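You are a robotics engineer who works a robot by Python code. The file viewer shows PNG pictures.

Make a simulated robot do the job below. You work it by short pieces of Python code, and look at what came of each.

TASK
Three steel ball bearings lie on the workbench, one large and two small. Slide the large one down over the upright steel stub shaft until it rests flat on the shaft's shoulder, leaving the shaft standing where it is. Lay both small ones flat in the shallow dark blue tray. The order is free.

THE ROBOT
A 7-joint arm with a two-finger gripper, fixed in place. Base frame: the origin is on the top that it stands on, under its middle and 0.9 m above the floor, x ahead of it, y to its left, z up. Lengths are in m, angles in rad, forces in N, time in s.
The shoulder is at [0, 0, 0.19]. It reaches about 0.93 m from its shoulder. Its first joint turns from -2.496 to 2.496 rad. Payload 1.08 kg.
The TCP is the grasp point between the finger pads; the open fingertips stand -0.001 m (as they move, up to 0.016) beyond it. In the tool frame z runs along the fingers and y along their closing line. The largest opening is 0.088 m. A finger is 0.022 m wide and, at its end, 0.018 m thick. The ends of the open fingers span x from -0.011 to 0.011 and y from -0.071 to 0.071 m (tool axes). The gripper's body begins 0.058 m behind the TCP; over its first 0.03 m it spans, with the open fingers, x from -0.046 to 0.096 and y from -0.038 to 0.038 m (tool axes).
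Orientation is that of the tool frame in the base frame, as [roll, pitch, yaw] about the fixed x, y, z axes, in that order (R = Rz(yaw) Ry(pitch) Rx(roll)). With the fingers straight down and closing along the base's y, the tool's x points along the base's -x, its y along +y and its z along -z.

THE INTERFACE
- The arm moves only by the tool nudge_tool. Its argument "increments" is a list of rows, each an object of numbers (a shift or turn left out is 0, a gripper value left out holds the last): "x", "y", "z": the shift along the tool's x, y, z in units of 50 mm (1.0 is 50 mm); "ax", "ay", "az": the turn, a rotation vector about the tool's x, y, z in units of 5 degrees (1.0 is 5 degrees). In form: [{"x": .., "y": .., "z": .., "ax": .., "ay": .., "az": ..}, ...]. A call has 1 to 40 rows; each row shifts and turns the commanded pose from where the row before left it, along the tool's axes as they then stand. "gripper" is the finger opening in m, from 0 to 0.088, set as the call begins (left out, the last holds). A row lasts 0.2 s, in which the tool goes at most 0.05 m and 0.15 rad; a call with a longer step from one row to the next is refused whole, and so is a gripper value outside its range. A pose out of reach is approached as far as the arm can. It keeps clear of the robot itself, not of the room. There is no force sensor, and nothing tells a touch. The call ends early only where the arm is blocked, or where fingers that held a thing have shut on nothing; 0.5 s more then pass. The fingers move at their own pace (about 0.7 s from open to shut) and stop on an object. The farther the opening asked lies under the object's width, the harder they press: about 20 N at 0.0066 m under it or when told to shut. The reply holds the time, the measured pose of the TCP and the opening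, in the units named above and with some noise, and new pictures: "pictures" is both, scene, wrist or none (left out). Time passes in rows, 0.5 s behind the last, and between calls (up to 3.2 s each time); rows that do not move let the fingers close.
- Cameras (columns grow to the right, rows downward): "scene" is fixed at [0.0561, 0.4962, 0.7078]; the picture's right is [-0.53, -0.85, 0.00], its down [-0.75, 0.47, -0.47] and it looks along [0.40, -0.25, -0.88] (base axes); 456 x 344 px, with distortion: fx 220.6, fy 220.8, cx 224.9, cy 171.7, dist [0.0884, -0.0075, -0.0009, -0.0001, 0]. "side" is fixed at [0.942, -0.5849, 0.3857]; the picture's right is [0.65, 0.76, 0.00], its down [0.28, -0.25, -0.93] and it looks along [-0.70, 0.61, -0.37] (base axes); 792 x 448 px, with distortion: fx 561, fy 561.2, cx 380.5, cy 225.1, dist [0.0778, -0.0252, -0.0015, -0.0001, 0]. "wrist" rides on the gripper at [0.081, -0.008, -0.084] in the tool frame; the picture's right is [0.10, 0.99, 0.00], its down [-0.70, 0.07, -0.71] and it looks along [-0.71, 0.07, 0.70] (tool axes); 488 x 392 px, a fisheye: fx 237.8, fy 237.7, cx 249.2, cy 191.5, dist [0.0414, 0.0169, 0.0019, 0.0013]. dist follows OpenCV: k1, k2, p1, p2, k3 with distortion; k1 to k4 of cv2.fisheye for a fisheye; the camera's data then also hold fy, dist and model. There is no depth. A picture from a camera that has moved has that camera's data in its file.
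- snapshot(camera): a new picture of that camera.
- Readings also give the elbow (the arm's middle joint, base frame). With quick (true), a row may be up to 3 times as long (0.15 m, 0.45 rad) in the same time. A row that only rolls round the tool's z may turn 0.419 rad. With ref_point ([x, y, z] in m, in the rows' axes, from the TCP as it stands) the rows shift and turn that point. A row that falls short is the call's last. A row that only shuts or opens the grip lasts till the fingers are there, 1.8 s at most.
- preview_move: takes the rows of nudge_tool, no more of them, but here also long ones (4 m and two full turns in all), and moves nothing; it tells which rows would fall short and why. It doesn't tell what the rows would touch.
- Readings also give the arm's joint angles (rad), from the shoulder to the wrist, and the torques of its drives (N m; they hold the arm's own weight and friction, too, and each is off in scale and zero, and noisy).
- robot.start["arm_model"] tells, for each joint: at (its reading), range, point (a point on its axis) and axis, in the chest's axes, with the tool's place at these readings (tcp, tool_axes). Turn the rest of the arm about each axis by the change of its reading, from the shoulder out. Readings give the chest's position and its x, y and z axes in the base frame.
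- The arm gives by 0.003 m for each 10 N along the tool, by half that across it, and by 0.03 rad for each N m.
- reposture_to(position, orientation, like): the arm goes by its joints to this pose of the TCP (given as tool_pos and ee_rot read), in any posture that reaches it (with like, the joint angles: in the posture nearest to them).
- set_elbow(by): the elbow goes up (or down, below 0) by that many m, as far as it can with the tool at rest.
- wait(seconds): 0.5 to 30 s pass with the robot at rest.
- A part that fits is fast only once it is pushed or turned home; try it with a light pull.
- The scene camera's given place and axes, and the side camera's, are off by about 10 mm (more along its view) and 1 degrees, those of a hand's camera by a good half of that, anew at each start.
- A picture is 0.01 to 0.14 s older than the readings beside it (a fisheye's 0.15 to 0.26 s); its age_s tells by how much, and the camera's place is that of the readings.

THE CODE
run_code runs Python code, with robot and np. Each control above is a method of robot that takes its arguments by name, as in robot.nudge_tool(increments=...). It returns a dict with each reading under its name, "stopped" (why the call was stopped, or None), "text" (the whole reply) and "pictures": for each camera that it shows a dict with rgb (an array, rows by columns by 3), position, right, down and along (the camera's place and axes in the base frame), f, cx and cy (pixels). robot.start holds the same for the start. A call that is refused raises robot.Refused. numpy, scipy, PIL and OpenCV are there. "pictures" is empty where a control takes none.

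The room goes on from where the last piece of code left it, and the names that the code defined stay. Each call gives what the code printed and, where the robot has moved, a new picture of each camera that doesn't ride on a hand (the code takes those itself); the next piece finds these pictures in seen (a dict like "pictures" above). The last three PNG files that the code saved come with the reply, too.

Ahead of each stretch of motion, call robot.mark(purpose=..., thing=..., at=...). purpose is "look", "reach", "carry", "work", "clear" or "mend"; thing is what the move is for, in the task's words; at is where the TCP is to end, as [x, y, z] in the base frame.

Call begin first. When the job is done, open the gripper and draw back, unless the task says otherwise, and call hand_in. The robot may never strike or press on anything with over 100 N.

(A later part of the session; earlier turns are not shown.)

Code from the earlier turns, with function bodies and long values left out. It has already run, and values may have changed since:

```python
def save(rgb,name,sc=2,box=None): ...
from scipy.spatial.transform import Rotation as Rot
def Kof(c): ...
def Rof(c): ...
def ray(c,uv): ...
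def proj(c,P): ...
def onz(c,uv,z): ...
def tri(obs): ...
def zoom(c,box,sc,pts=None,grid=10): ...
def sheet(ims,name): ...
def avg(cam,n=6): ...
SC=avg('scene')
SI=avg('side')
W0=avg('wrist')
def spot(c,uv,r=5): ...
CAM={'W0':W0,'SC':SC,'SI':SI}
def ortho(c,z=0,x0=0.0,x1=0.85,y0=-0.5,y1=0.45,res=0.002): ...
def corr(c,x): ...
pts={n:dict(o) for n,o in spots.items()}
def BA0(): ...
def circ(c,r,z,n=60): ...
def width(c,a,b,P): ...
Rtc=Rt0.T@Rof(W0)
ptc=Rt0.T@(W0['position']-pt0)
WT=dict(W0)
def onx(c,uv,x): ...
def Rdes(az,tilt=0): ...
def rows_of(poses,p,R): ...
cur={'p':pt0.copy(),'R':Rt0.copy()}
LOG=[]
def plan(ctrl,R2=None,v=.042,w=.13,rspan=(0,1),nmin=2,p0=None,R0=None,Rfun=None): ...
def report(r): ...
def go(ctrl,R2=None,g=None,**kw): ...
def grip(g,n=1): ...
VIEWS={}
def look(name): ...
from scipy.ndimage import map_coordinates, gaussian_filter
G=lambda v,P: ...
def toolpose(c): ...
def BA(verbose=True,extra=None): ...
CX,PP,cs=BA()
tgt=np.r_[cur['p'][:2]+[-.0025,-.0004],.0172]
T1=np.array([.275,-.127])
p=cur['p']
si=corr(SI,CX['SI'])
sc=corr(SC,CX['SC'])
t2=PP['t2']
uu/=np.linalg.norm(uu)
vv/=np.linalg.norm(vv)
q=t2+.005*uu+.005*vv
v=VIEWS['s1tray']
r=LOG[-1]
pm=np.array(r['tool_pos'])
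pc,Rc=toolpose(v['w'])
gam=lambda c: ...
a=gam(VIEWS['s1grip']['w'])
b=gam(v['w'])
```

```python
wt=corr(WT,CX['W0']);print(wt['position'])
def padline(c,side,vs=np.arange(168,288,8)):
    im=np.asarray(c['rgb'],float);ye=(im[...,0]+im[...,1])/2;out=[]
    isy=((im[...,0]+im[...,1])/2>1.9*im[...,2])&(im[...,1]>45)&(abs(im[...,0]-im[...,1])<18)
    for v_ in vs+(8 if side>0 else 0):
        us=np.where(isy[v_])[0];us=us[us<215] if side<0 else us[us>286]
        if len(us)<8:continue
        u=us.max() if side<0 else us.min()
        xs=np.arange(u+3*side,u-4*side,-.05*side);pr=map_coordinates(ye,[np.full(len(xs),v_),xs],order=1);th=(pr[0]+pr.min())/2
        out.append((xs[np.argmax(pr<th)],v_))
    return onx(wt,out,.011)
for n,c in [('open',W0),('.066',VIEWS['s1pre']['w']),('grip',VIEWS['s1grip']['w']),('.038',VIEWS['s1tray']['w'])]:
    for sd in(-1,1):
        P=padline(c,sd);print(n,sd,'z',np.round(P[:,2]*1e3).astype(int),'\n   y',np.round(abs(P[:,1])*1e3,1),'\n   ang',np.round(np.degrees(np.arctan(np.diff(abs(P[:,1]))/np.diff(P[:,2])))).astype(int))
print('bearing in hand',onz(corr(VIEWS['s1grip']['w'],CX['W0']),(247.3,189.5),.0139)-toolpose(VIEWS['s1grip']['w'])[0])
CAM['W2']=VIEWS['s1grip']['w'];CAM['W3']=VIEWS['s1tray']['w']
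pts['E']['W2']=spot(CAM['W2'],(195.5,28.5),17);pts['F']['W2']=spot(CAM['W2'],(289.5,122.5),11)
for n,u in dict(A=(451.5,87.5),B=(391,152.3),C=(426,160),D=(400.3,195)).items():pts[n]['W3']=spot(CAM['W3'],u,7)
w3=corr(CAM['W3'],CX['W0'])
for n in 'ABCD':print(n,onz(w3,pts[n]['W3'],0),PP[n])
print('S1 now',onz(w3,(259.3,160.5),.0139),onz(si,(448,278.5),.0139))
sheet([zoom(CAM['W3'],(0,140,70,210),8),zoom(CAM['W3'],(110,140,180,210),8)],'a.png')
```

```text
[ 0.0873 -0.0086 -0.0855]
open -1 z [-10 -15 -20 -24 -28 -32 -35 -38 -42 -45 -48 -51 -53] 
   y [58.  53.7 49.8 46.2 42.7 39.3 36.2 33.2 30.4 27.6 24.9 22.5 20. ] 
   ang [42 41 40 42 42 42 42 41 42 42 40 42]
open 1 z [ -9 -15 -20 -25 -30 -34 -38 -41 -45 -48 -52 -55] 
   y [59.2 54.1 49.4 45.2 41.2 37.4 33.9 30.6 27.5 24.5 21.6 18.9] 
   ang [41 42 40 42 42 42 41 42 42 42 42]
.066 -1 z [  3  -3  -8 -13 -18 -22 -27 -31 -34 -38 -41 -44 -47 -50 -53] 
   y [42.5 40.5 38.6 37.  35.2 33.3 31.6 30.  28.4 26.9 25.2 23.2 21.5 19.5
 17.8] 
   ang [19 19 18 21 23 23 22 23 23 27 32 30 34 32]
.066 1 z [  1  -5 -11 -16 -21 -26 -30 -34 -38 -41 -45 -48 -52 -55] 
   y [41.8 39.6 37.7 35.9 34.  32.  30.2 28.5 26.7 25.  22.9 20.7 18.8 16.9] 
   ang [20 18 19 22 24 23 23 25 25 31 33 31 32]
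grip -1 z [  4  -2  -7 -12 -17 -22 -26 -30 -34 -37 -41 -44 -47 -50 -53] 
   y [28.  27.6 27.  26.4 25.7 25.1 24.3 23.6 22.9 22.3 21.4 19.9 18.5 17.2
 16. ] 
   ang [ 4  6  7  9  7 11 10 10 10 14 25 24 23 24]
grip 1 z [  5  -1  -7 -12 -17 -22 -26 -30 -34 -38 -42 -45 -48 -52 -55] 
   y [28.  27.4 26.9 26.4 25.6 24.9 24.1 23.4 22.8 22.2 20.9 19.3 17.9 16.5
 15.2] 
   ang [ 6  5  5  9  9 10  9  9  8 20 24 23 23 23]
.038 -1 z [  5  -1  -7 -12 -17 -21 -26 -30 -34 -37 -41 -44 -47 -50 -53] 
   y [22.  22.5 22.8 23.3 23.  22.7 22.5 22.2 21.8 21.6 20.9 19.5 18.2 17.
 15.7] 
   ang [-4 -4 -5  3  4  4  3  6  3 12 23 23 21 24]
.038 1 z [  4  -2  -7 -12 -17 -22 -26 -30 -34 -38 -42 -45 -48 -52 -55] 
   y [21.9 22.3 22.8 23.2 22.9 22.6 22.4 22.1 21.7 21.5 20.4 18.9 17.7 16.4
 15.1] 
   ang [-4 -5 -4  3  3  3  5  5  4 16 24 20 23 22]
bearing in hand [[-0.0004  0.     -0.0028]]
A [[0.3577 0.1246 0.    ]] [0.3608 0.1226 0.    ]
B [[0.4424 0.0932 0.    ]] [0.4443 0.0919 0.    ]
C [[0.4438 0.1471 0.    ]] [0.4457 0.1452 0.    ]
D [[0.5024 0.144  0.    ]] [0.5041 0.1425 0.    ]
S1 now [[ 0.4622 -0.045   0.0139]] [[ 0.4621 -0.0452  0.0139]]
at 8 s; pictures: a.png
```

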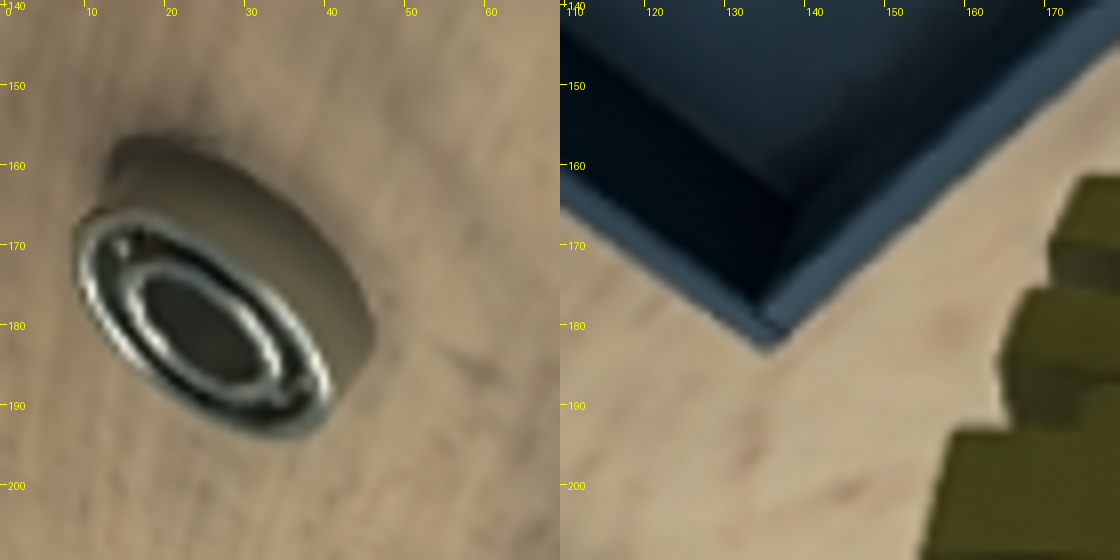

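```python
def fused(v,wc=1):
    pc,Rc=toolpose(v['w']);pm=np.array(v['r']['tool_pos']);Rm=Rot.from_euler('xyz',v['r']['ee_rot']).as_matrix()
    p=(pc+pm+wc*v['p'])/(2+wc);R=Rot.from_matrix([Rc,Rm,v['R']]).mean([1,1,wc*.5]).as_matrix()
    c=dict(v['w']);c['position']=p+R@ptc;c['right'],c['down'],c['along']=(R@Rtc).T;return c
def go(ctrl,R2=None,g=None,**kw):
    rows,ps,Rs=plan(ctrl,R2,**kw)
    pv=robot.preview_move(increments=rows)['text']
    if 'every row' not in pv: print(pv);raise RuntimeError('not in reach')
    r=robot.nudge_tool(increments=rows,**({} if g is None else {'gripper':g}))
    cur['p'],cur['R']=ps[-1],Rs[-1];LOG.append(r);report(r)
    if r['stopped']:
        cur['p']=np.array(r['tool_pos']);cur['R']=Rot.from_euler('xyz',r['ee_rot']).as_matrix();raise RuntimeError(r['stopped'])
    return r
tgt=np.array([.4628,-.0455,.015])
robot.mark(purpose='mend',thing='first small bearing',at=list(tgt))
go([[tgt[0],tgt[1],.08],tgt],Rdes(180),g=.064,v=.028)
v=look('s1b_open')
grip(0.0)
v=look('s1b_grip');print(toolpose(v['w'])[0]-cur['p'])
for sd in(-1,1):
    P=padline(v['w'],sd);print(sd,'z',np.round(P[:,2]*1e3).astype(int),'\n   y',np.round(abs(P[:,1])*1e3,1),'\n   ang',np.round(np.degrees(np.arctan(np.diff(abs(P[:,1]))/np.diff(P[:,2])))).astype(int))
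sheet([zoom(gam(v['w']),(135,120,360,330),5)],'a.png')
sheet([zoom(v['si'],(400,220,500,310),9)],'b.png')
```

```text
t 9.2 stopped None pos [0.463, -0.0459, 0.0152] err mm [ 0.2 -0.4  0.2] rot err [-0.0006 -0.003   0.0006] w 0.0654 
 q [-0.272, 0.387, 0.339, 0.314, -0.403, 0.225, -0.042] tau [-1.82, -9.17, -0.93, -1.05, 0.17, -0.04, -0.14]
t 10.2 stopped None pos [0.4629, -0.0454, 0.0157] err mm [0.1 0.1 0.7] rot err [-0.0006 -0.005   0.0006] w 0.0479 
 q [-0.271, 0.387, 0.337, 0.316, -0.408, 0.225, -0.037] tau [-1.48, -6.37, -0.98, -0.2, 0.17, -0.42, -0.1]
[-0.0004 -0.0004  0.0006]
-1 z [  4  -2  -7 -12 -17 -22 -26 -30 -34 -37 -41 -44 -47 -50 -53] 
   y [28.4 27.8 27.4 26.9 26.1 25.4 24.6 23.9 23.2 22.7 21.6 20.1 18.7 17.4
 16.1] 
   ang [ 6  4  6  9 10 10 10 10  8 17 25 24 24 23]
1 z [  5  -1  -7 -12 -17 -22 -26 -30 -34 -38 -42 -45 -48 -52 -55] 
   y [28.1 27.7 27.4 27.1 26.3 25.6 24.8 24.1 23.4 22.7 21.3 19.8 18.3 16.9
 15.5] 
   ang [ 4  3  3  9  9 10  9 11 10 20 24 24 24 24]
at 10 s; pictures: scene, side, a.png, b.png
```

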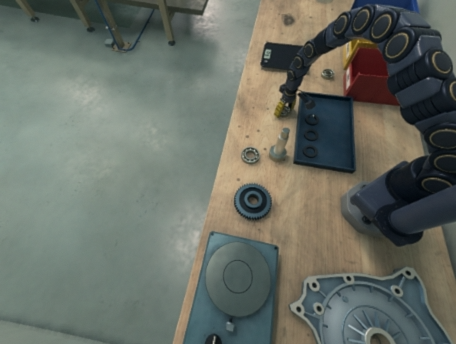

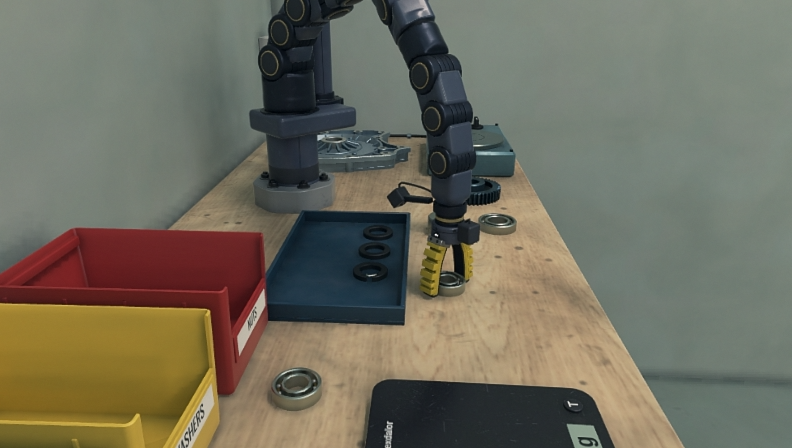

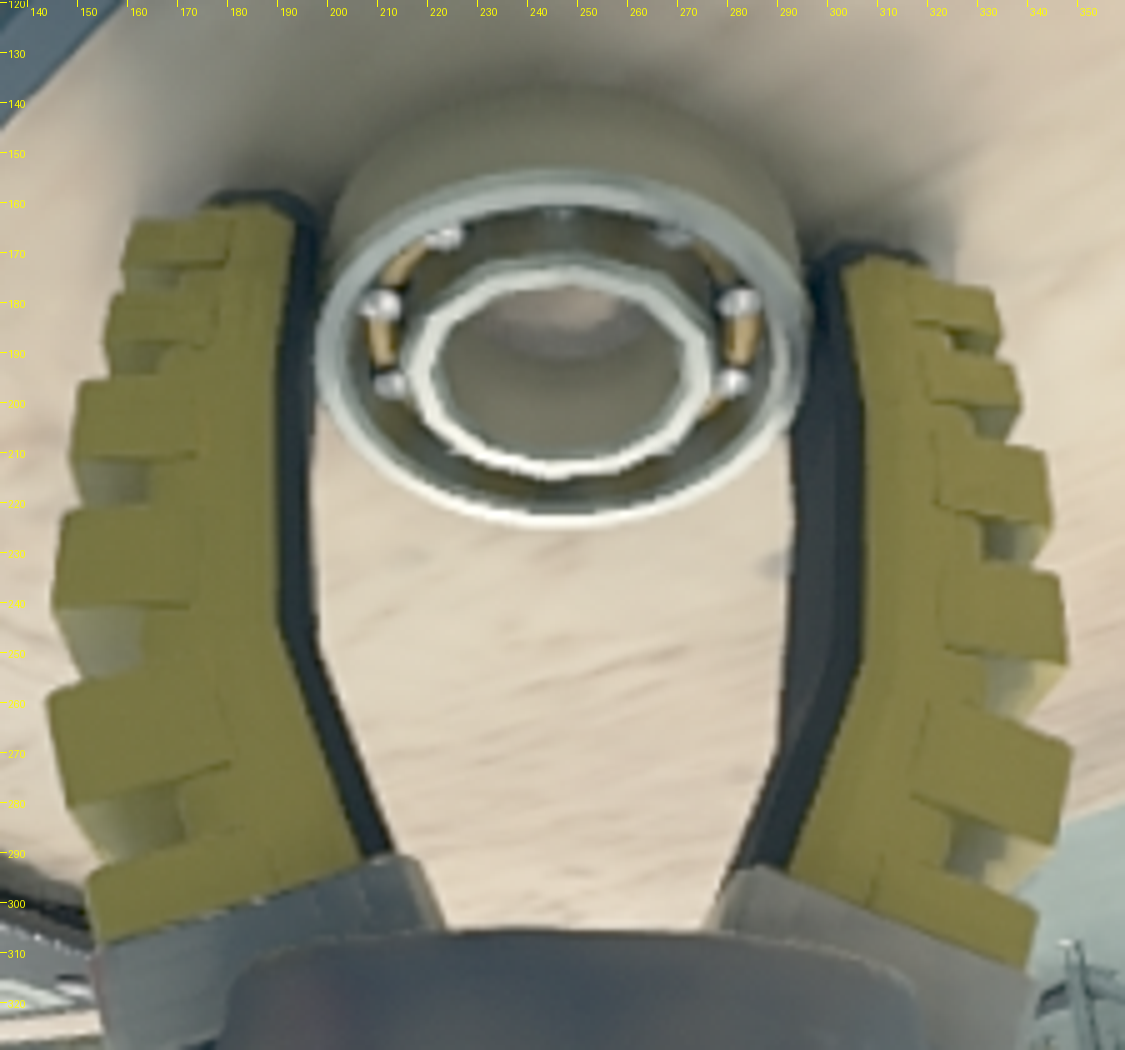

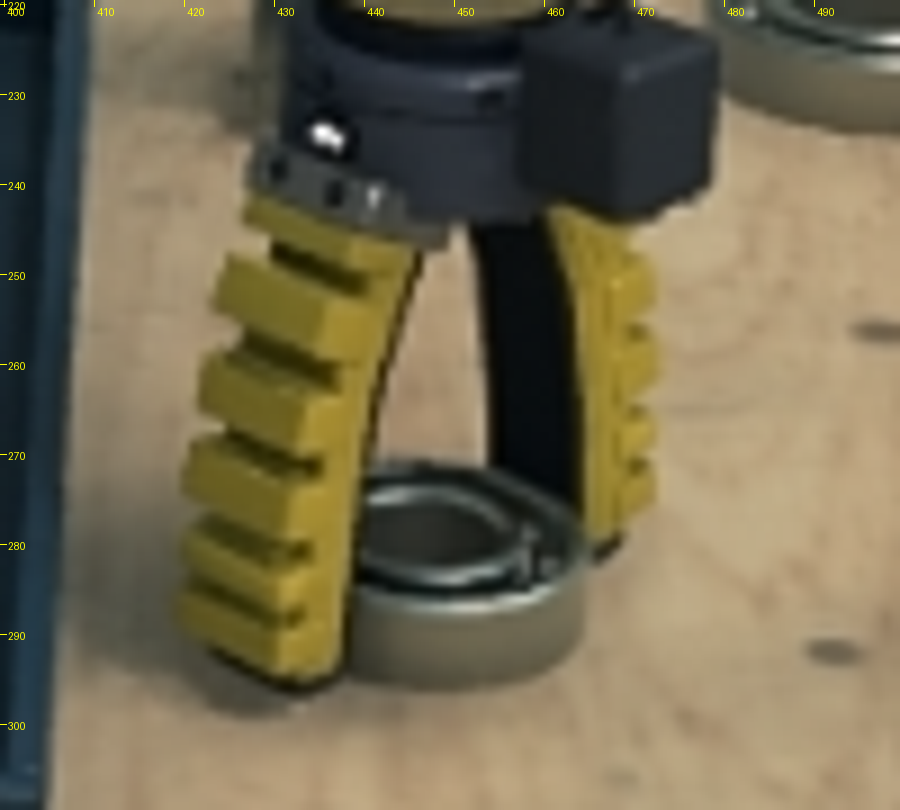

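```python
robot.mark(purpose='mend',thing='first small bearing',at=[tgt[0],tgt[1],.026])
go([[tgt[0],tgt[1],.026]])
v1=look('s1b_l1')
box=(185,120,310,240)
sheet([zoom(gam(VIEWS[n]['w']),box,5) for n in('s1b_grip','s1b_l1')],'a.png')
sheet([zoom(v1['si'],(400,220,500,310),9)],'b.png')
```

```text
t 11.1 stopped None pos [0.4625, -0.045, 0.0256] err mm [-0.3  0.5 -0.4] rot err [-0.0006 -0.005   0.0006] w 0.0479 
 q [-0.26, 0.375, 0.33, 0.321, -0.428, 0.229, -0.016] tau [-0.92, -9.82, -1.29, -2.9, 0.04, -0.11, -0.08]
at 11 s; pictures: scene, side, a.png, b.png
```

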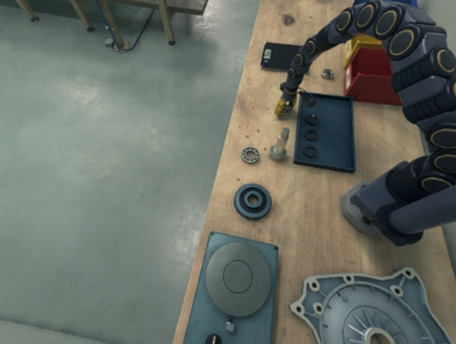

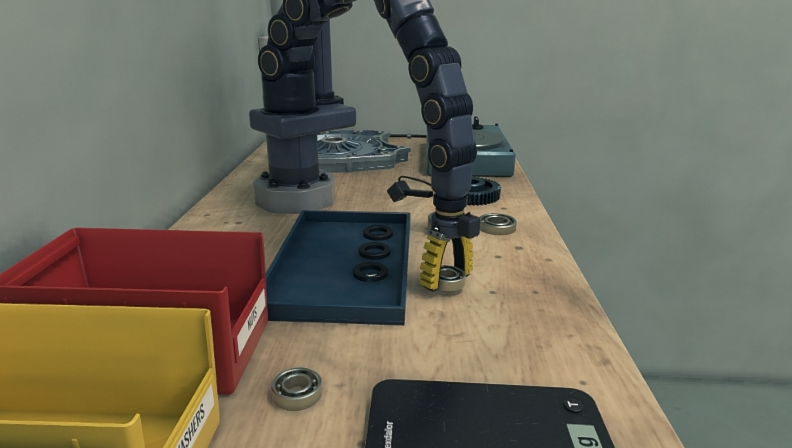

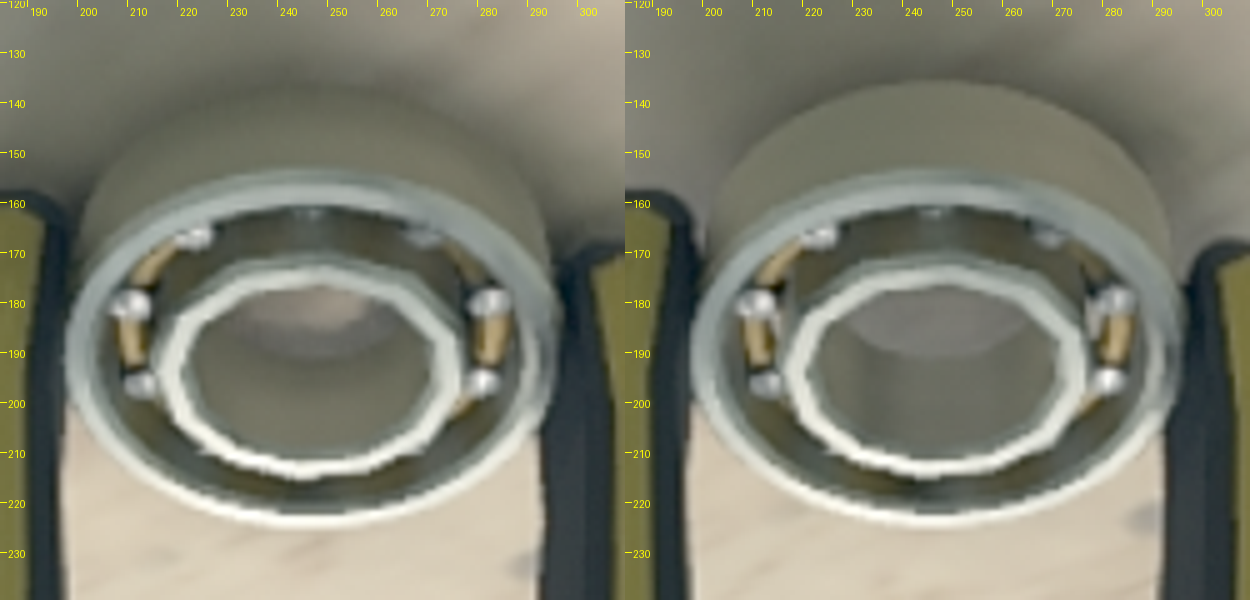

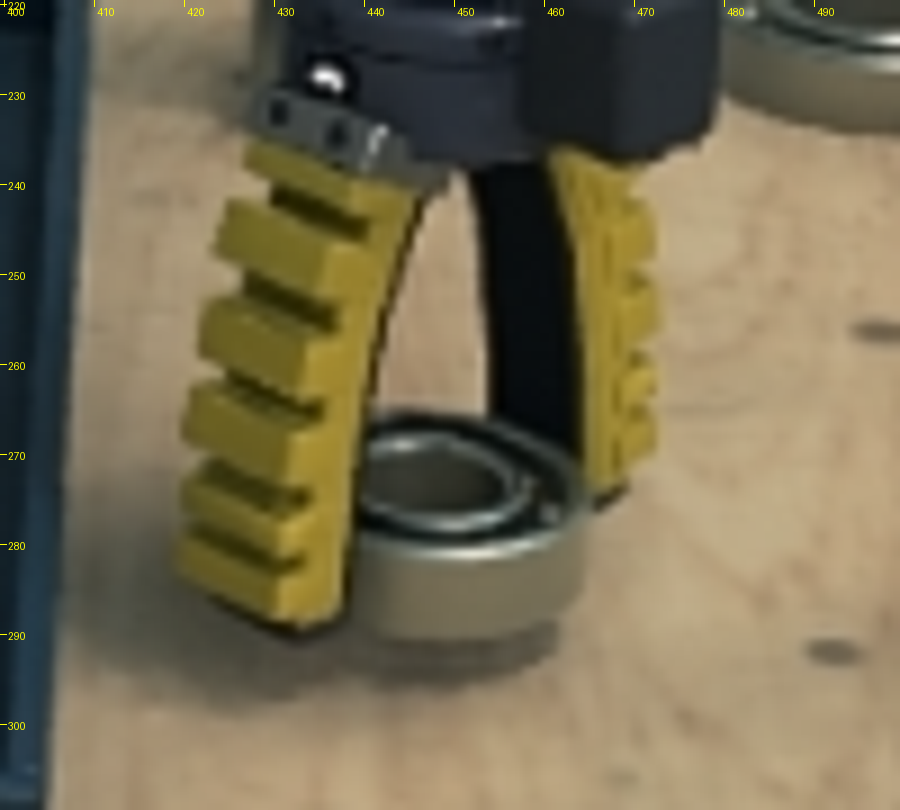

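```python
T1=np.array([.285,-.137])
robot.mark(purpose='carry',thing='first small bearing',at=[T1[0],T1[1],.021])
p=cur['p']
go([[p[0],p[1],.068],[p[0]-.05,p[1]-.03,.066],[T1[0],T1[1],.06],[T1[0],T1[1],.031]],v=.02)
v=look('s1tray2')
sheet([zoom(gam(VIEWS[n]['w']),box,5) for n in('s1b_l1','s1tray2')],'a.png')
sheet([zoom(gam(v['si']),(270,190,390,290),8)],'b.png')
save(gam(v['w']).astype(np.uint8),'c.png',2)
```

```text
t 14.3 stopped None pos [0.2849, -0.1366, 0.0306] err mm [-0.1  0.4 -0.4] rot err [-0.0006 -0.003  -0.0016] w 0.0479 
 q [0.443, 0.283, 0.021, 0.565, -0.695, 0.014, 0.22] tau [-1.25, -8.99, 0.16, -0.36, 0.21, -0.04, -0.07]
at 14 s; pictures: scene, side, a.png, b.png, c.png
```

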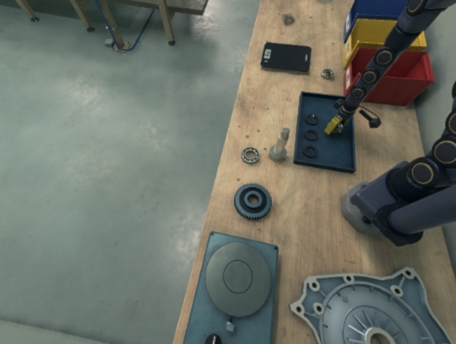

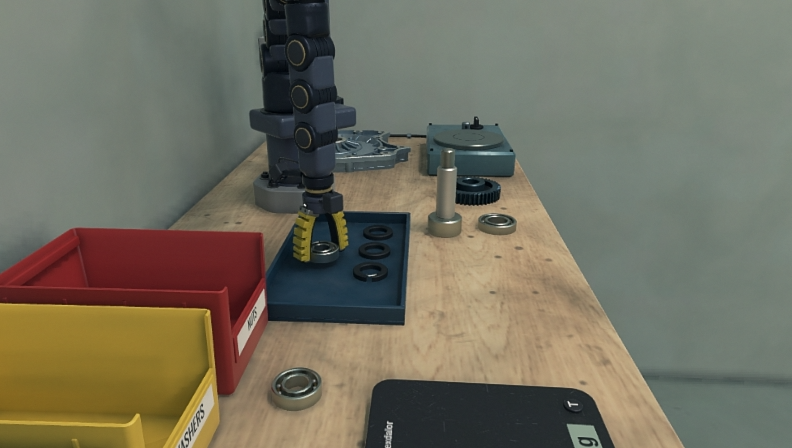

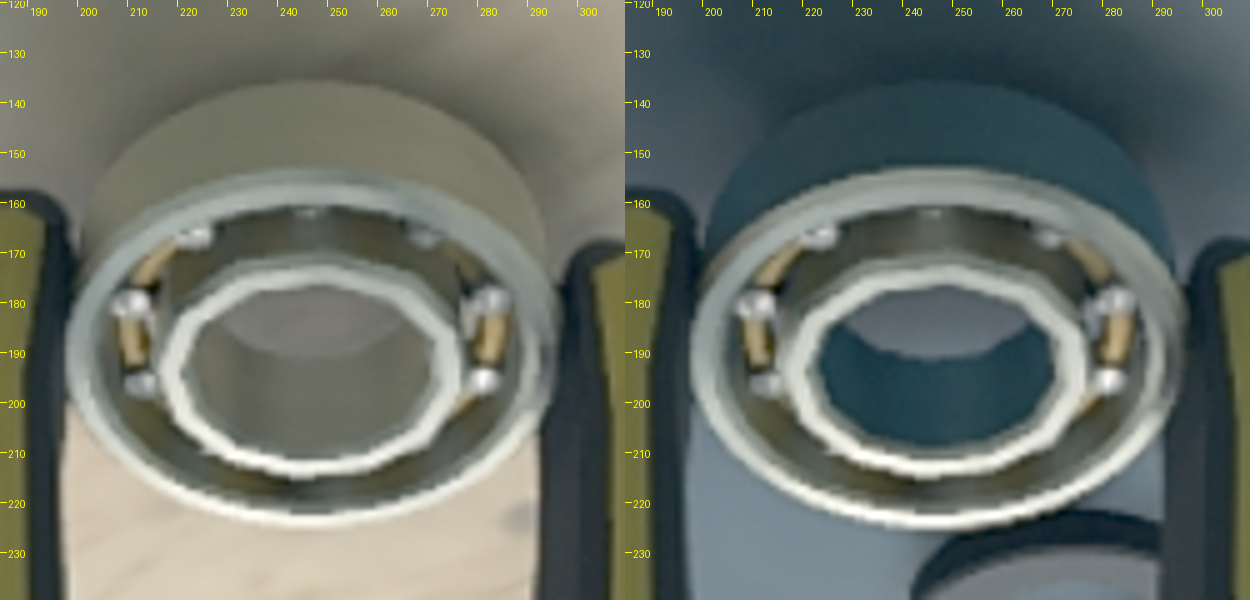

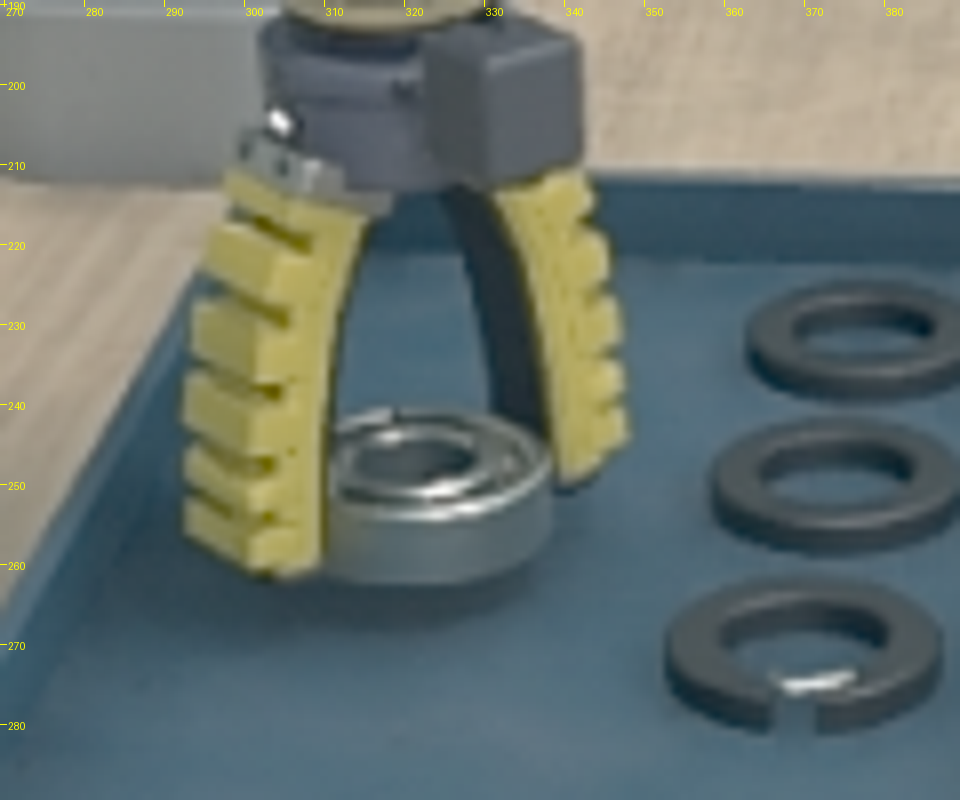

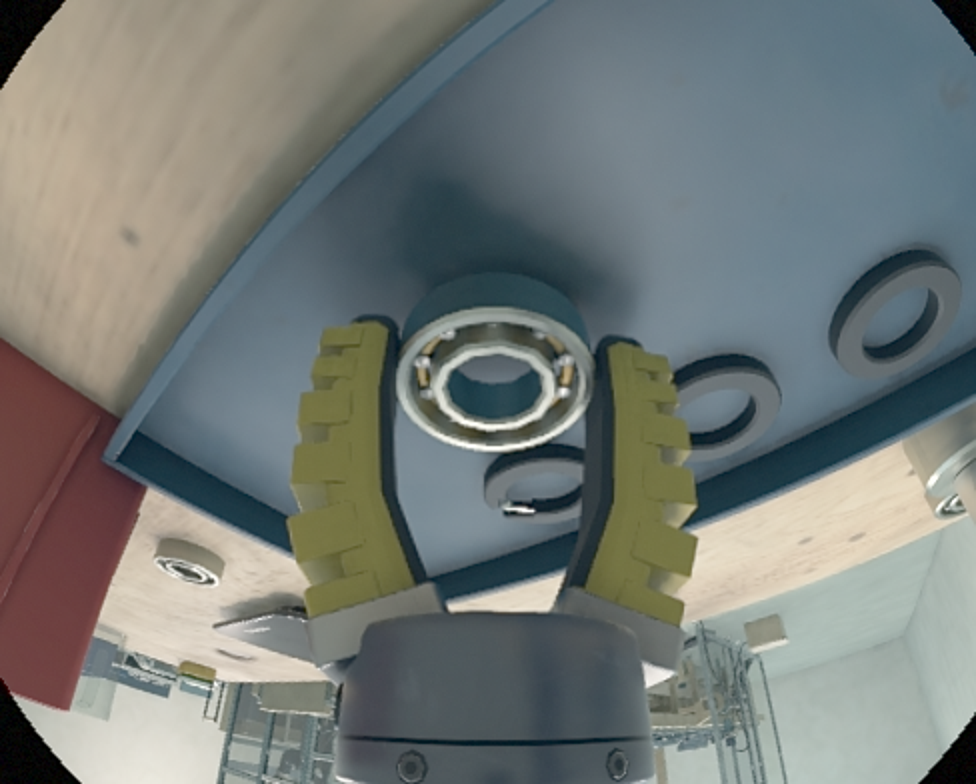

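```python
def depth(c,top,bot,z=.0258):
    P=onz(c,top,z)[0];zs=np.linspace(-.01,.02,301);e=np.linalg.norm(proj(c,[[P[0],P[1],k] for k in zs])-bot,axis=1);return P,zs[e.argmin()],e.min()
w3=corr(fused(VIEWS['s1tray']),CX['W0']);w4=corr(fused(VIEWS['s1tray2']),CX['W0'])
print(depth(w3,(134,179),(139,165)),depth(w4,(58.5,229.5),(68,216.5)))
print(tri([(w3,(135.5,183.5)),(si,pts['t1']['SI']),(sc,pts['t1']['SC'])]))
S2=PP['S2'];print(S2,tri([(w3,(24.5,180.7)),(si,pts['S2']['SI']),(w4,(93.5,285.5))]))
print('bin bottom',onz(si,[(267.5,320),(231,394),(220,424)],0),'scale',onz(sc,[(308.5,73.5)],0),onz(si,[(372,388),(366,440)],0.018))
for az,t in [(105,0),(105,-5),(105,-10),(105,-15),(115,-10),(150,-5),(150,-10)]:
    R=Rdes(az,t);p=cur['p']
    rows,ps,Rs=plan([[p[0],p[1],.1],[.42,-.2,.11],[S2[0],S2[1],.1],[S2[0],S2[1],.015]],R)
    print(az,t,robot.preview_move(increments=rows)['text'])
```

```text
(array([ 0.4852, -0.1641,  0.0258]), np.float64(0.0056999999999999985), np.float64(1.6999860224348844)) (array([ 0.3498, -0.2887,  0.0258]), np.float64(0.010599999999999997), np.float64(1.9817858914966147))
(array([ 0.4936, -0.1632,  0.0252]), [array([1.3, 1.3]), array([-1.4,  0.2]), array([-0. ,  0.1])])
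[ 0.5168 -0.3384  0.0139] (array([ 0.5145, -0.3373,  0.0133]), [array([2.5, 0.1]), array([-0.2, -0.9]), array([-1.9,  0.1])])
bin bottom [[ 0.3686 -0.2867  0.    ]
 [ 0.4713 -0.3902  0.    ]
 [ 0.5051 -0.4189  0.    ]] scale [[ 0.5712 -0.2843  0.    ]] [[ 0.5801 -0.2879  0.018 ]
 [ 0.6314 -0.3383  0.018 ]]
105 0 would fall short: row 11, 12 (row 11: the arm can't take that pose from this posture; short by 0.013 m and 0.035 rad; no clear posture reaches the last pose from here; it does with the tool turned by [0.07, -0.244, 0.0] rad about the base axes)
105 -5 would fall short: row 12 (row 12: joint 2 at its end (1 is at the shoulder); short by 0.005 m and 0.017 rad; no clear posture reaches the last pose from here; it does with the tool turned by [0.07, -0.244, 0.017] rad about the base axes)
105 -10 every row is in reach
105 -15 every row is in reach
115 -10 every row is in reach
150 -5 every row is in reach
150 -10 every row is in reach
at 14 s; pictures: scene, side
```

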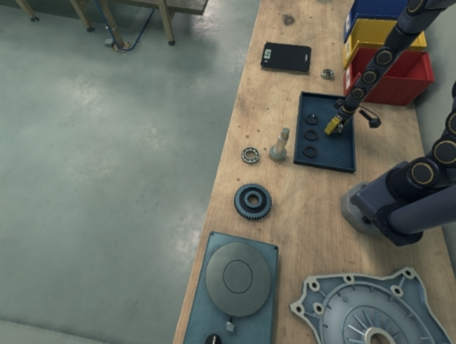

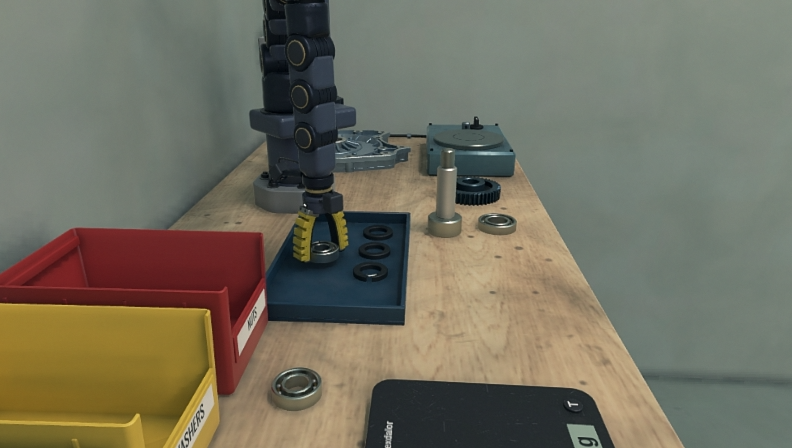

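```python
go([[T1[0],T1[1],.0208]],nmin=3)
robot.mark(purpose='clear',thing='first small bearing',at=[T1[0],T1[1],.0208])
grip(.061)
v=look('s1rel')
sheet([zoom(gam(VIEWS[n]['w']),box,5) for n in('s1tray2','s1rel')],'a.png')
S2=np.array([.516,-.338,.0139]);R2=Rdes(105,-13);p=cur['p']
robot.mark(purpose='reach',thing='second small bearing',at=[S2[0],S2[1],.017])
go([[p[0],p[1],.10],[.42,-.2,.11],[S2[0]+.002,S2[1]+.008,.10],[S2[0]+.001,S2[1]+.004,.055]],R2,rspan=(.1,.9))
v=look('s2pre')
save(v['w']['rgb'].astype(np.uint8),'b.png',2)
sheet([zoom(v['si'],(200,240,420,430),5)],'c.png')
```

```text
t 15.2 stopped None pos [0.2858, -0.1363, 0.0218] err mm [0.8 0.7 1. ] rot err [-0.0006 -0.006   0.0016] w 0.0479 
 q [0.445, 0.295, 0.005, 0.562, -0.684, 0.002, 0.229] tau [-0.66, -8.29, -0.07, -0.19, 0.13, 0.0, -0.07]
t 15.7 stopped None pos [0.2865, -0.136, 0.0197] err mm [ 1.5  1.  -1.1] rot err [-0.0006 -0.006   0.0016] w 0.0627 
 q [0.447, 0.297, 0.003, 0.562, -0.682, 0.002, 0.23] tau [-1.24, -7.52, 0.3, -0.1, 0.12, -0.04, -0.08]
t 19.1 stopped None pos [0.5179, -0.335, 0.0558] err mm [ 0.9 -1.   0.8] rot err [ 0.     -0.0006 -0.0025] w 0.0627 
 q [0.218, 0.534, 0.201, 0.042, -0.14, 0.4, 0.733] tau [-0.85, -10.97, 0.67, -2.31, -0.03, -0.11, -0.14]
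at 19 s; pictures: scene, side, a.png, b.png, c.png
```

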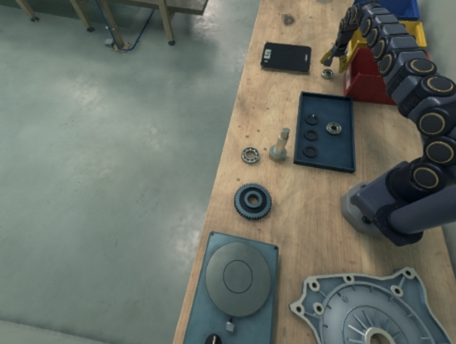

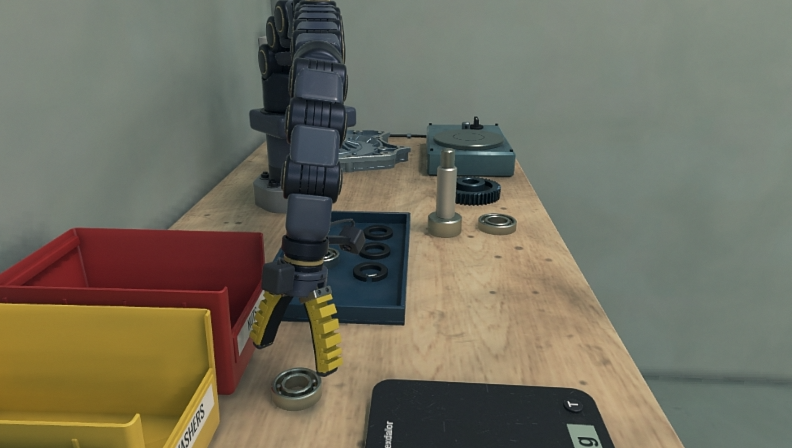

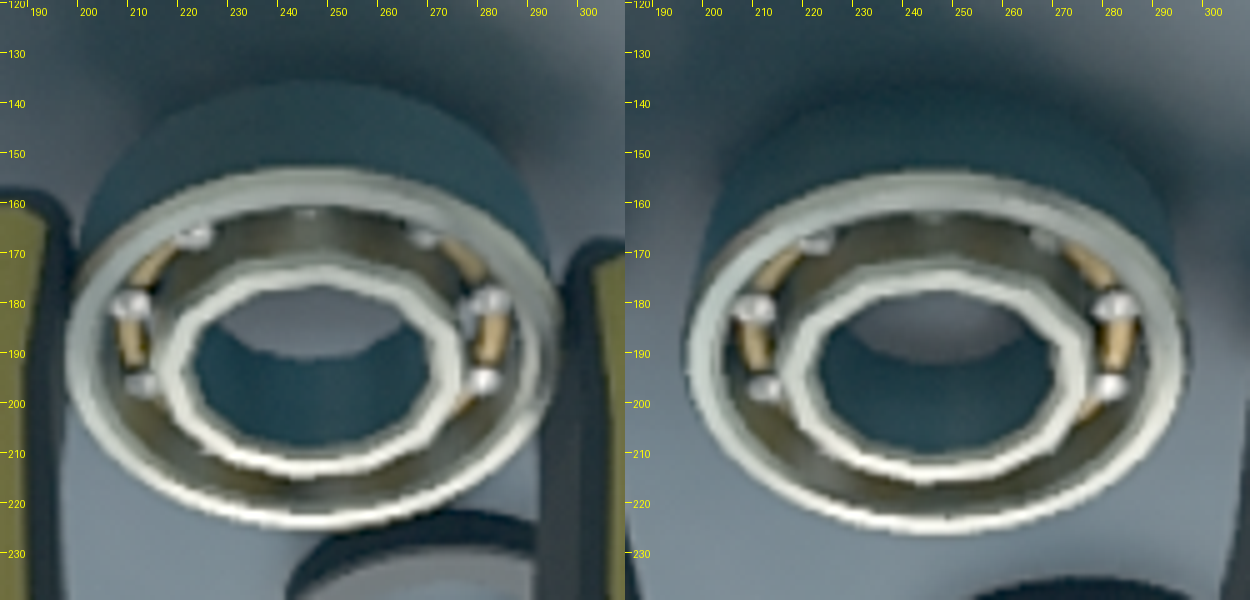

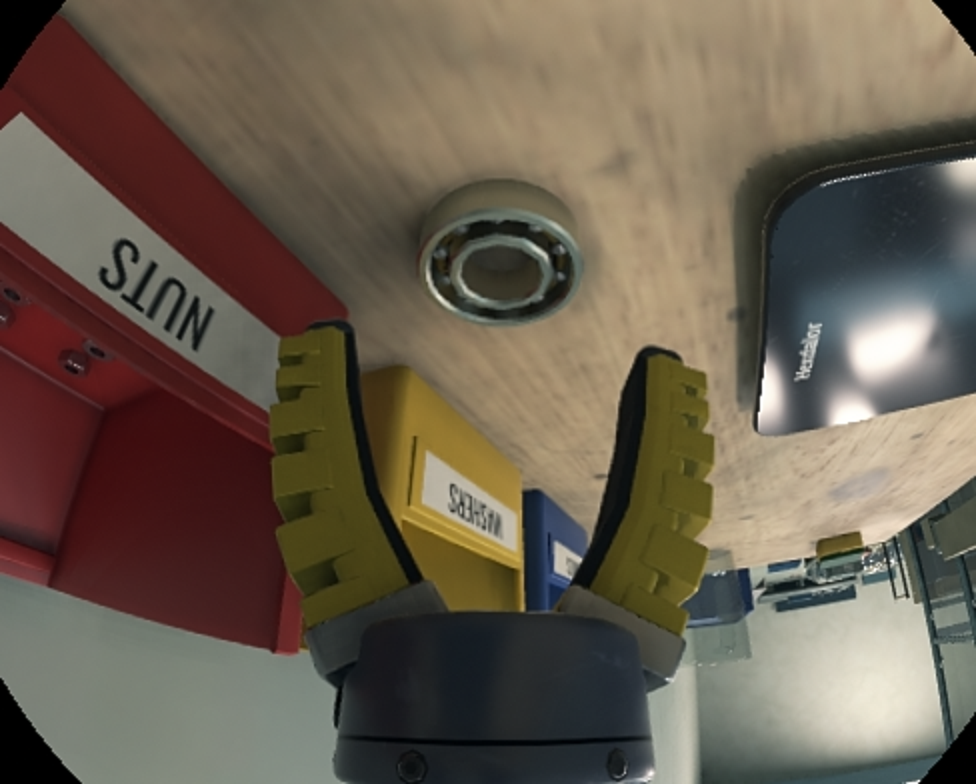

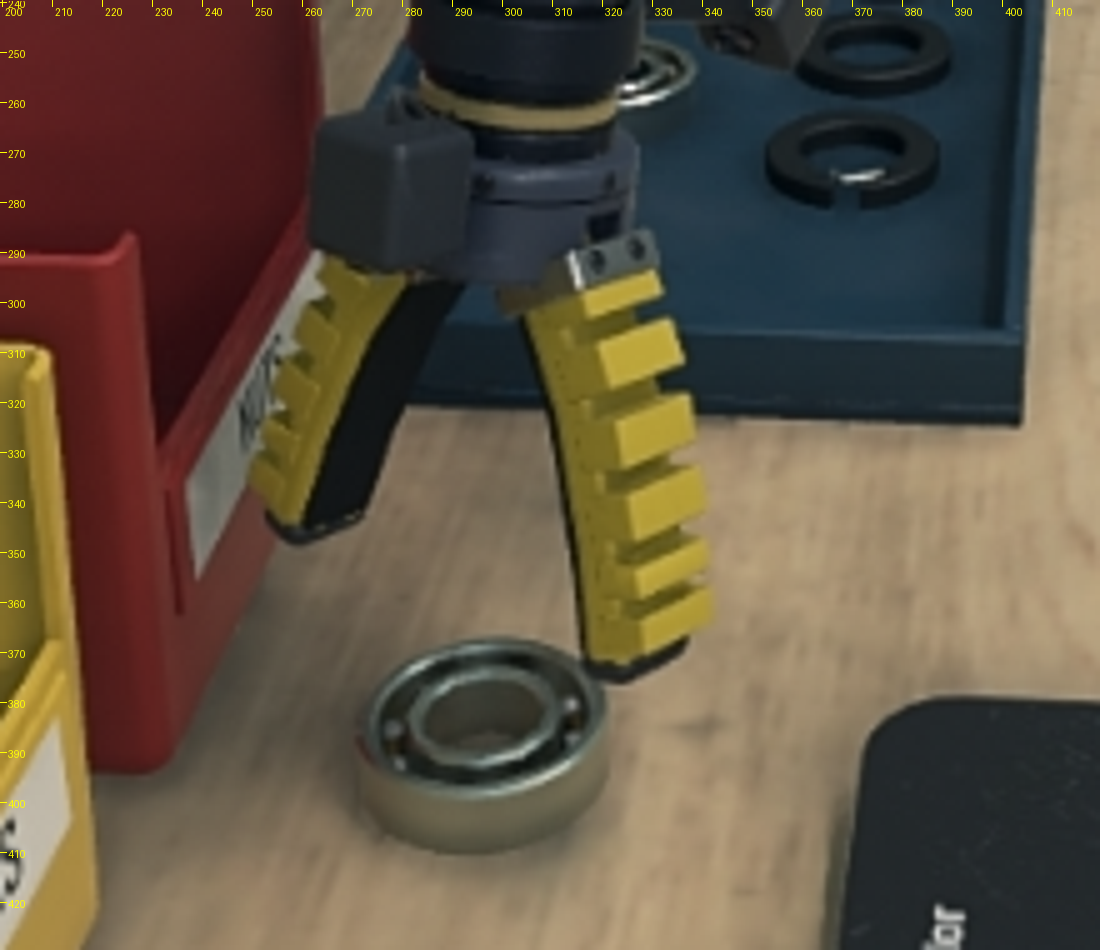

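```python
w5=corr(fused(VIEWS['s2pre']),CX['W0'])
c2=onz(w5,(250.3,135.5),.0139)[0];print(c2,onz(si,pts['S2']['SI'],.0139),'bin',onz(w5,[(175,155),(100,75)],0))
sheet([zoom(gam(w5),(200,80,305,175),8,np.r_[proj(w5,circ(c2,.0255,.0139)),proj(w5,circ(c2,.0255,0)),proj(w5,circ(c2,.0125,.0139))])],'a.png')
```

```text
[ 0.5181 -0.3339  0.0139] [[ 0.5166 -0.3384  0.0139]] bin [[ 0.4748 -0.3881  0.    ]
 [ 0.4182 -0.3275  0.    ]]
at 19 s; pictures: a.png
```

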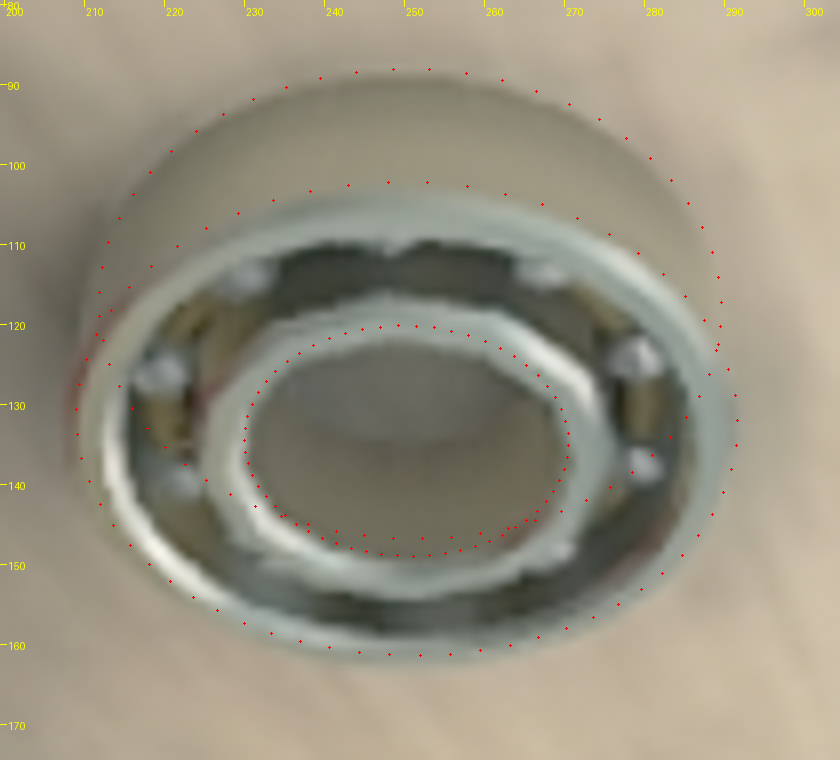

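```python
tgt=np.array([.5181,-.3345,.0172])
robot.mark(purpose='reach',thing='second small bearing',at=list(tgt))
go([tgt],v=.02)
grip(0.0)
v=look('s2grip')
sheet([zoom(gam(v['w']),(135,120,360,330),4)],'a.png')
sheet([zoom(v['si'],(220,310,370,430),7)],'b.png')
```

```text
t 19.9 stopped None pos [0.5185, -0.3345, 0.0181] err mm [0.4 0.  0.9] rot err [-0.0005  0.0015 -0.001 ] w 0.0627 
 q [0.234, 0.572, 0.188, 0.023, -0.099, 0.391, 0.738] tau [-1.69, -10.69, 0.95, -2.48, -0.08, -0.13, -0.07]
t 20.9 stopped None pos [0.5181, -0.3348, 0.0177] err mm [ 0.  -0.3  0.5] rot err [-0.0005  0.0015 -0.003 ] w 0.0462 
 q [0.232, 0.572, 0.188, 0.023, -0.101, 0.391, 0.74] tau [-1.33, -7.18, 0.5, -0.09, 0.07, -0.15, -0.1]
at 21 s; pictures: scene, side, a.png, b.png
```

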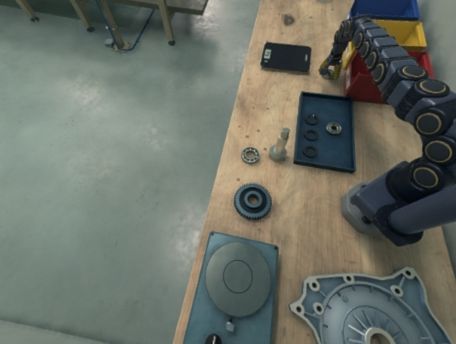

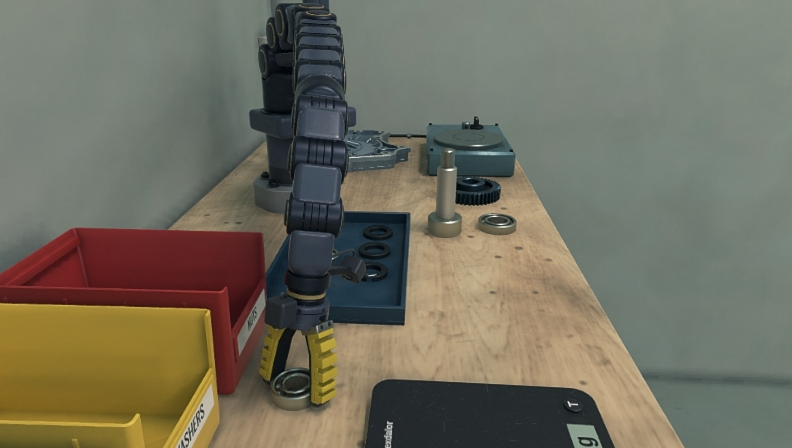

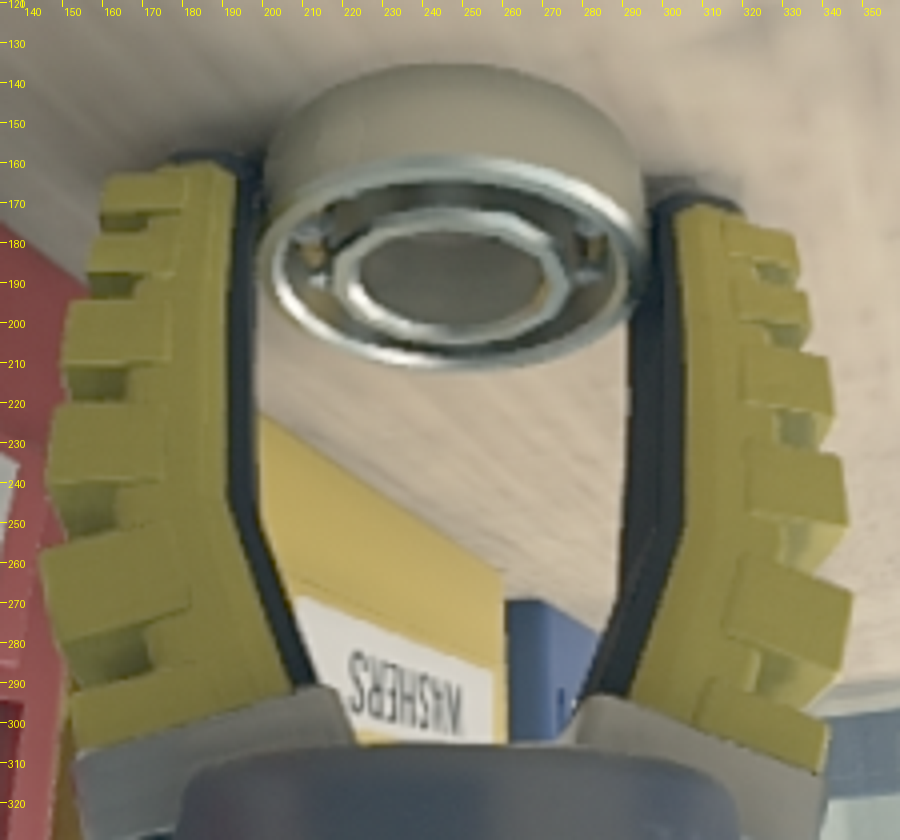

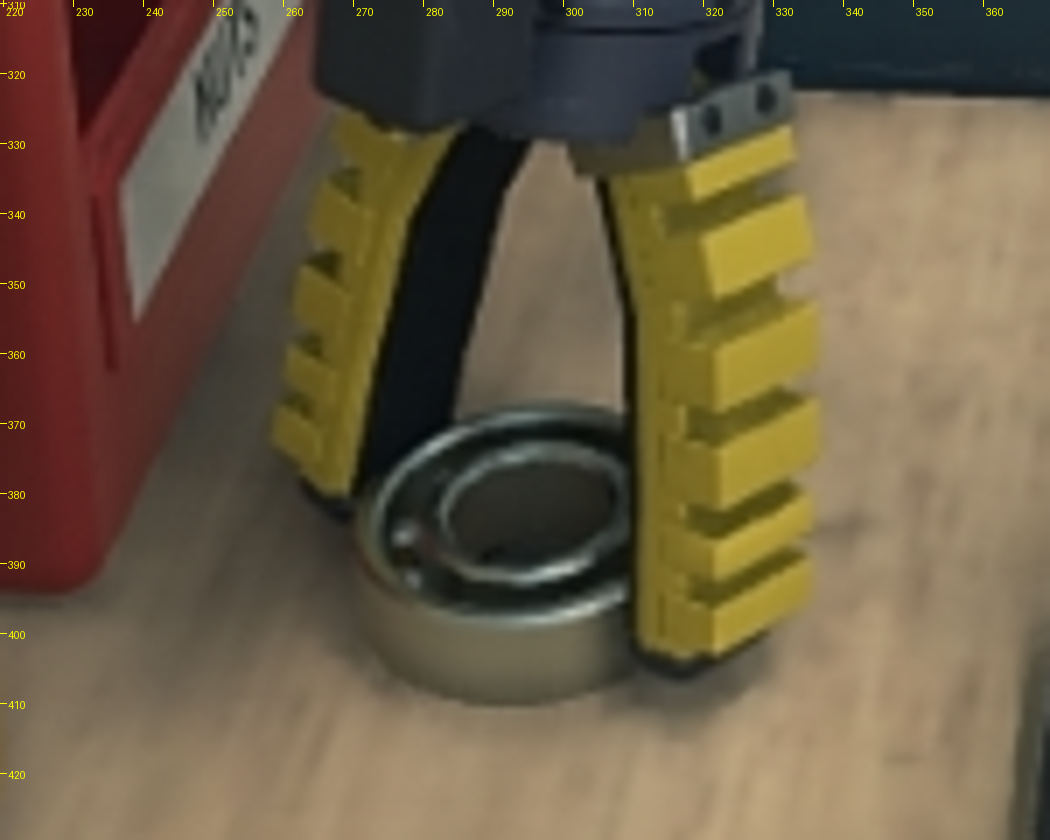

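```python
T2=np.array([.368,-.192]);p=cur['p']
robot.mark(purpose='carry',thing='second small bearing',at=[T2[0],T2[1],.0235])
go([[p[0],p[1],.066],[p[0]-.04,p[1]+.045,.066],[T2[0]+.004,T2[1],.068],[T2[0],T2[1],.031]],v=.018)
v=look('s2tray')
sheet([zoom(gam(VIEWS[n]['w']),box,5) for n in('s2grip','s2tray')],'a.png')
save(gam(v['w']).astype(np.uint8),'b.png',2)
```

```text
t 24.6 stopped None pos [0.3673, -0.1913, 0.0308] err mm [-0.7  0.7 -0.2] rot err [-0.0019 -0.0011 -0.0005] w 0.0418 
 q [0.377, 0.323, 0.003, 0.475, -0.942, 0.077, 1.843] tau [-1.02, -10.48, 0.21, -1.44, 0.13, 0.06, -0.07]
at 25 s; pictures: scene, side, a.png, b.png
```

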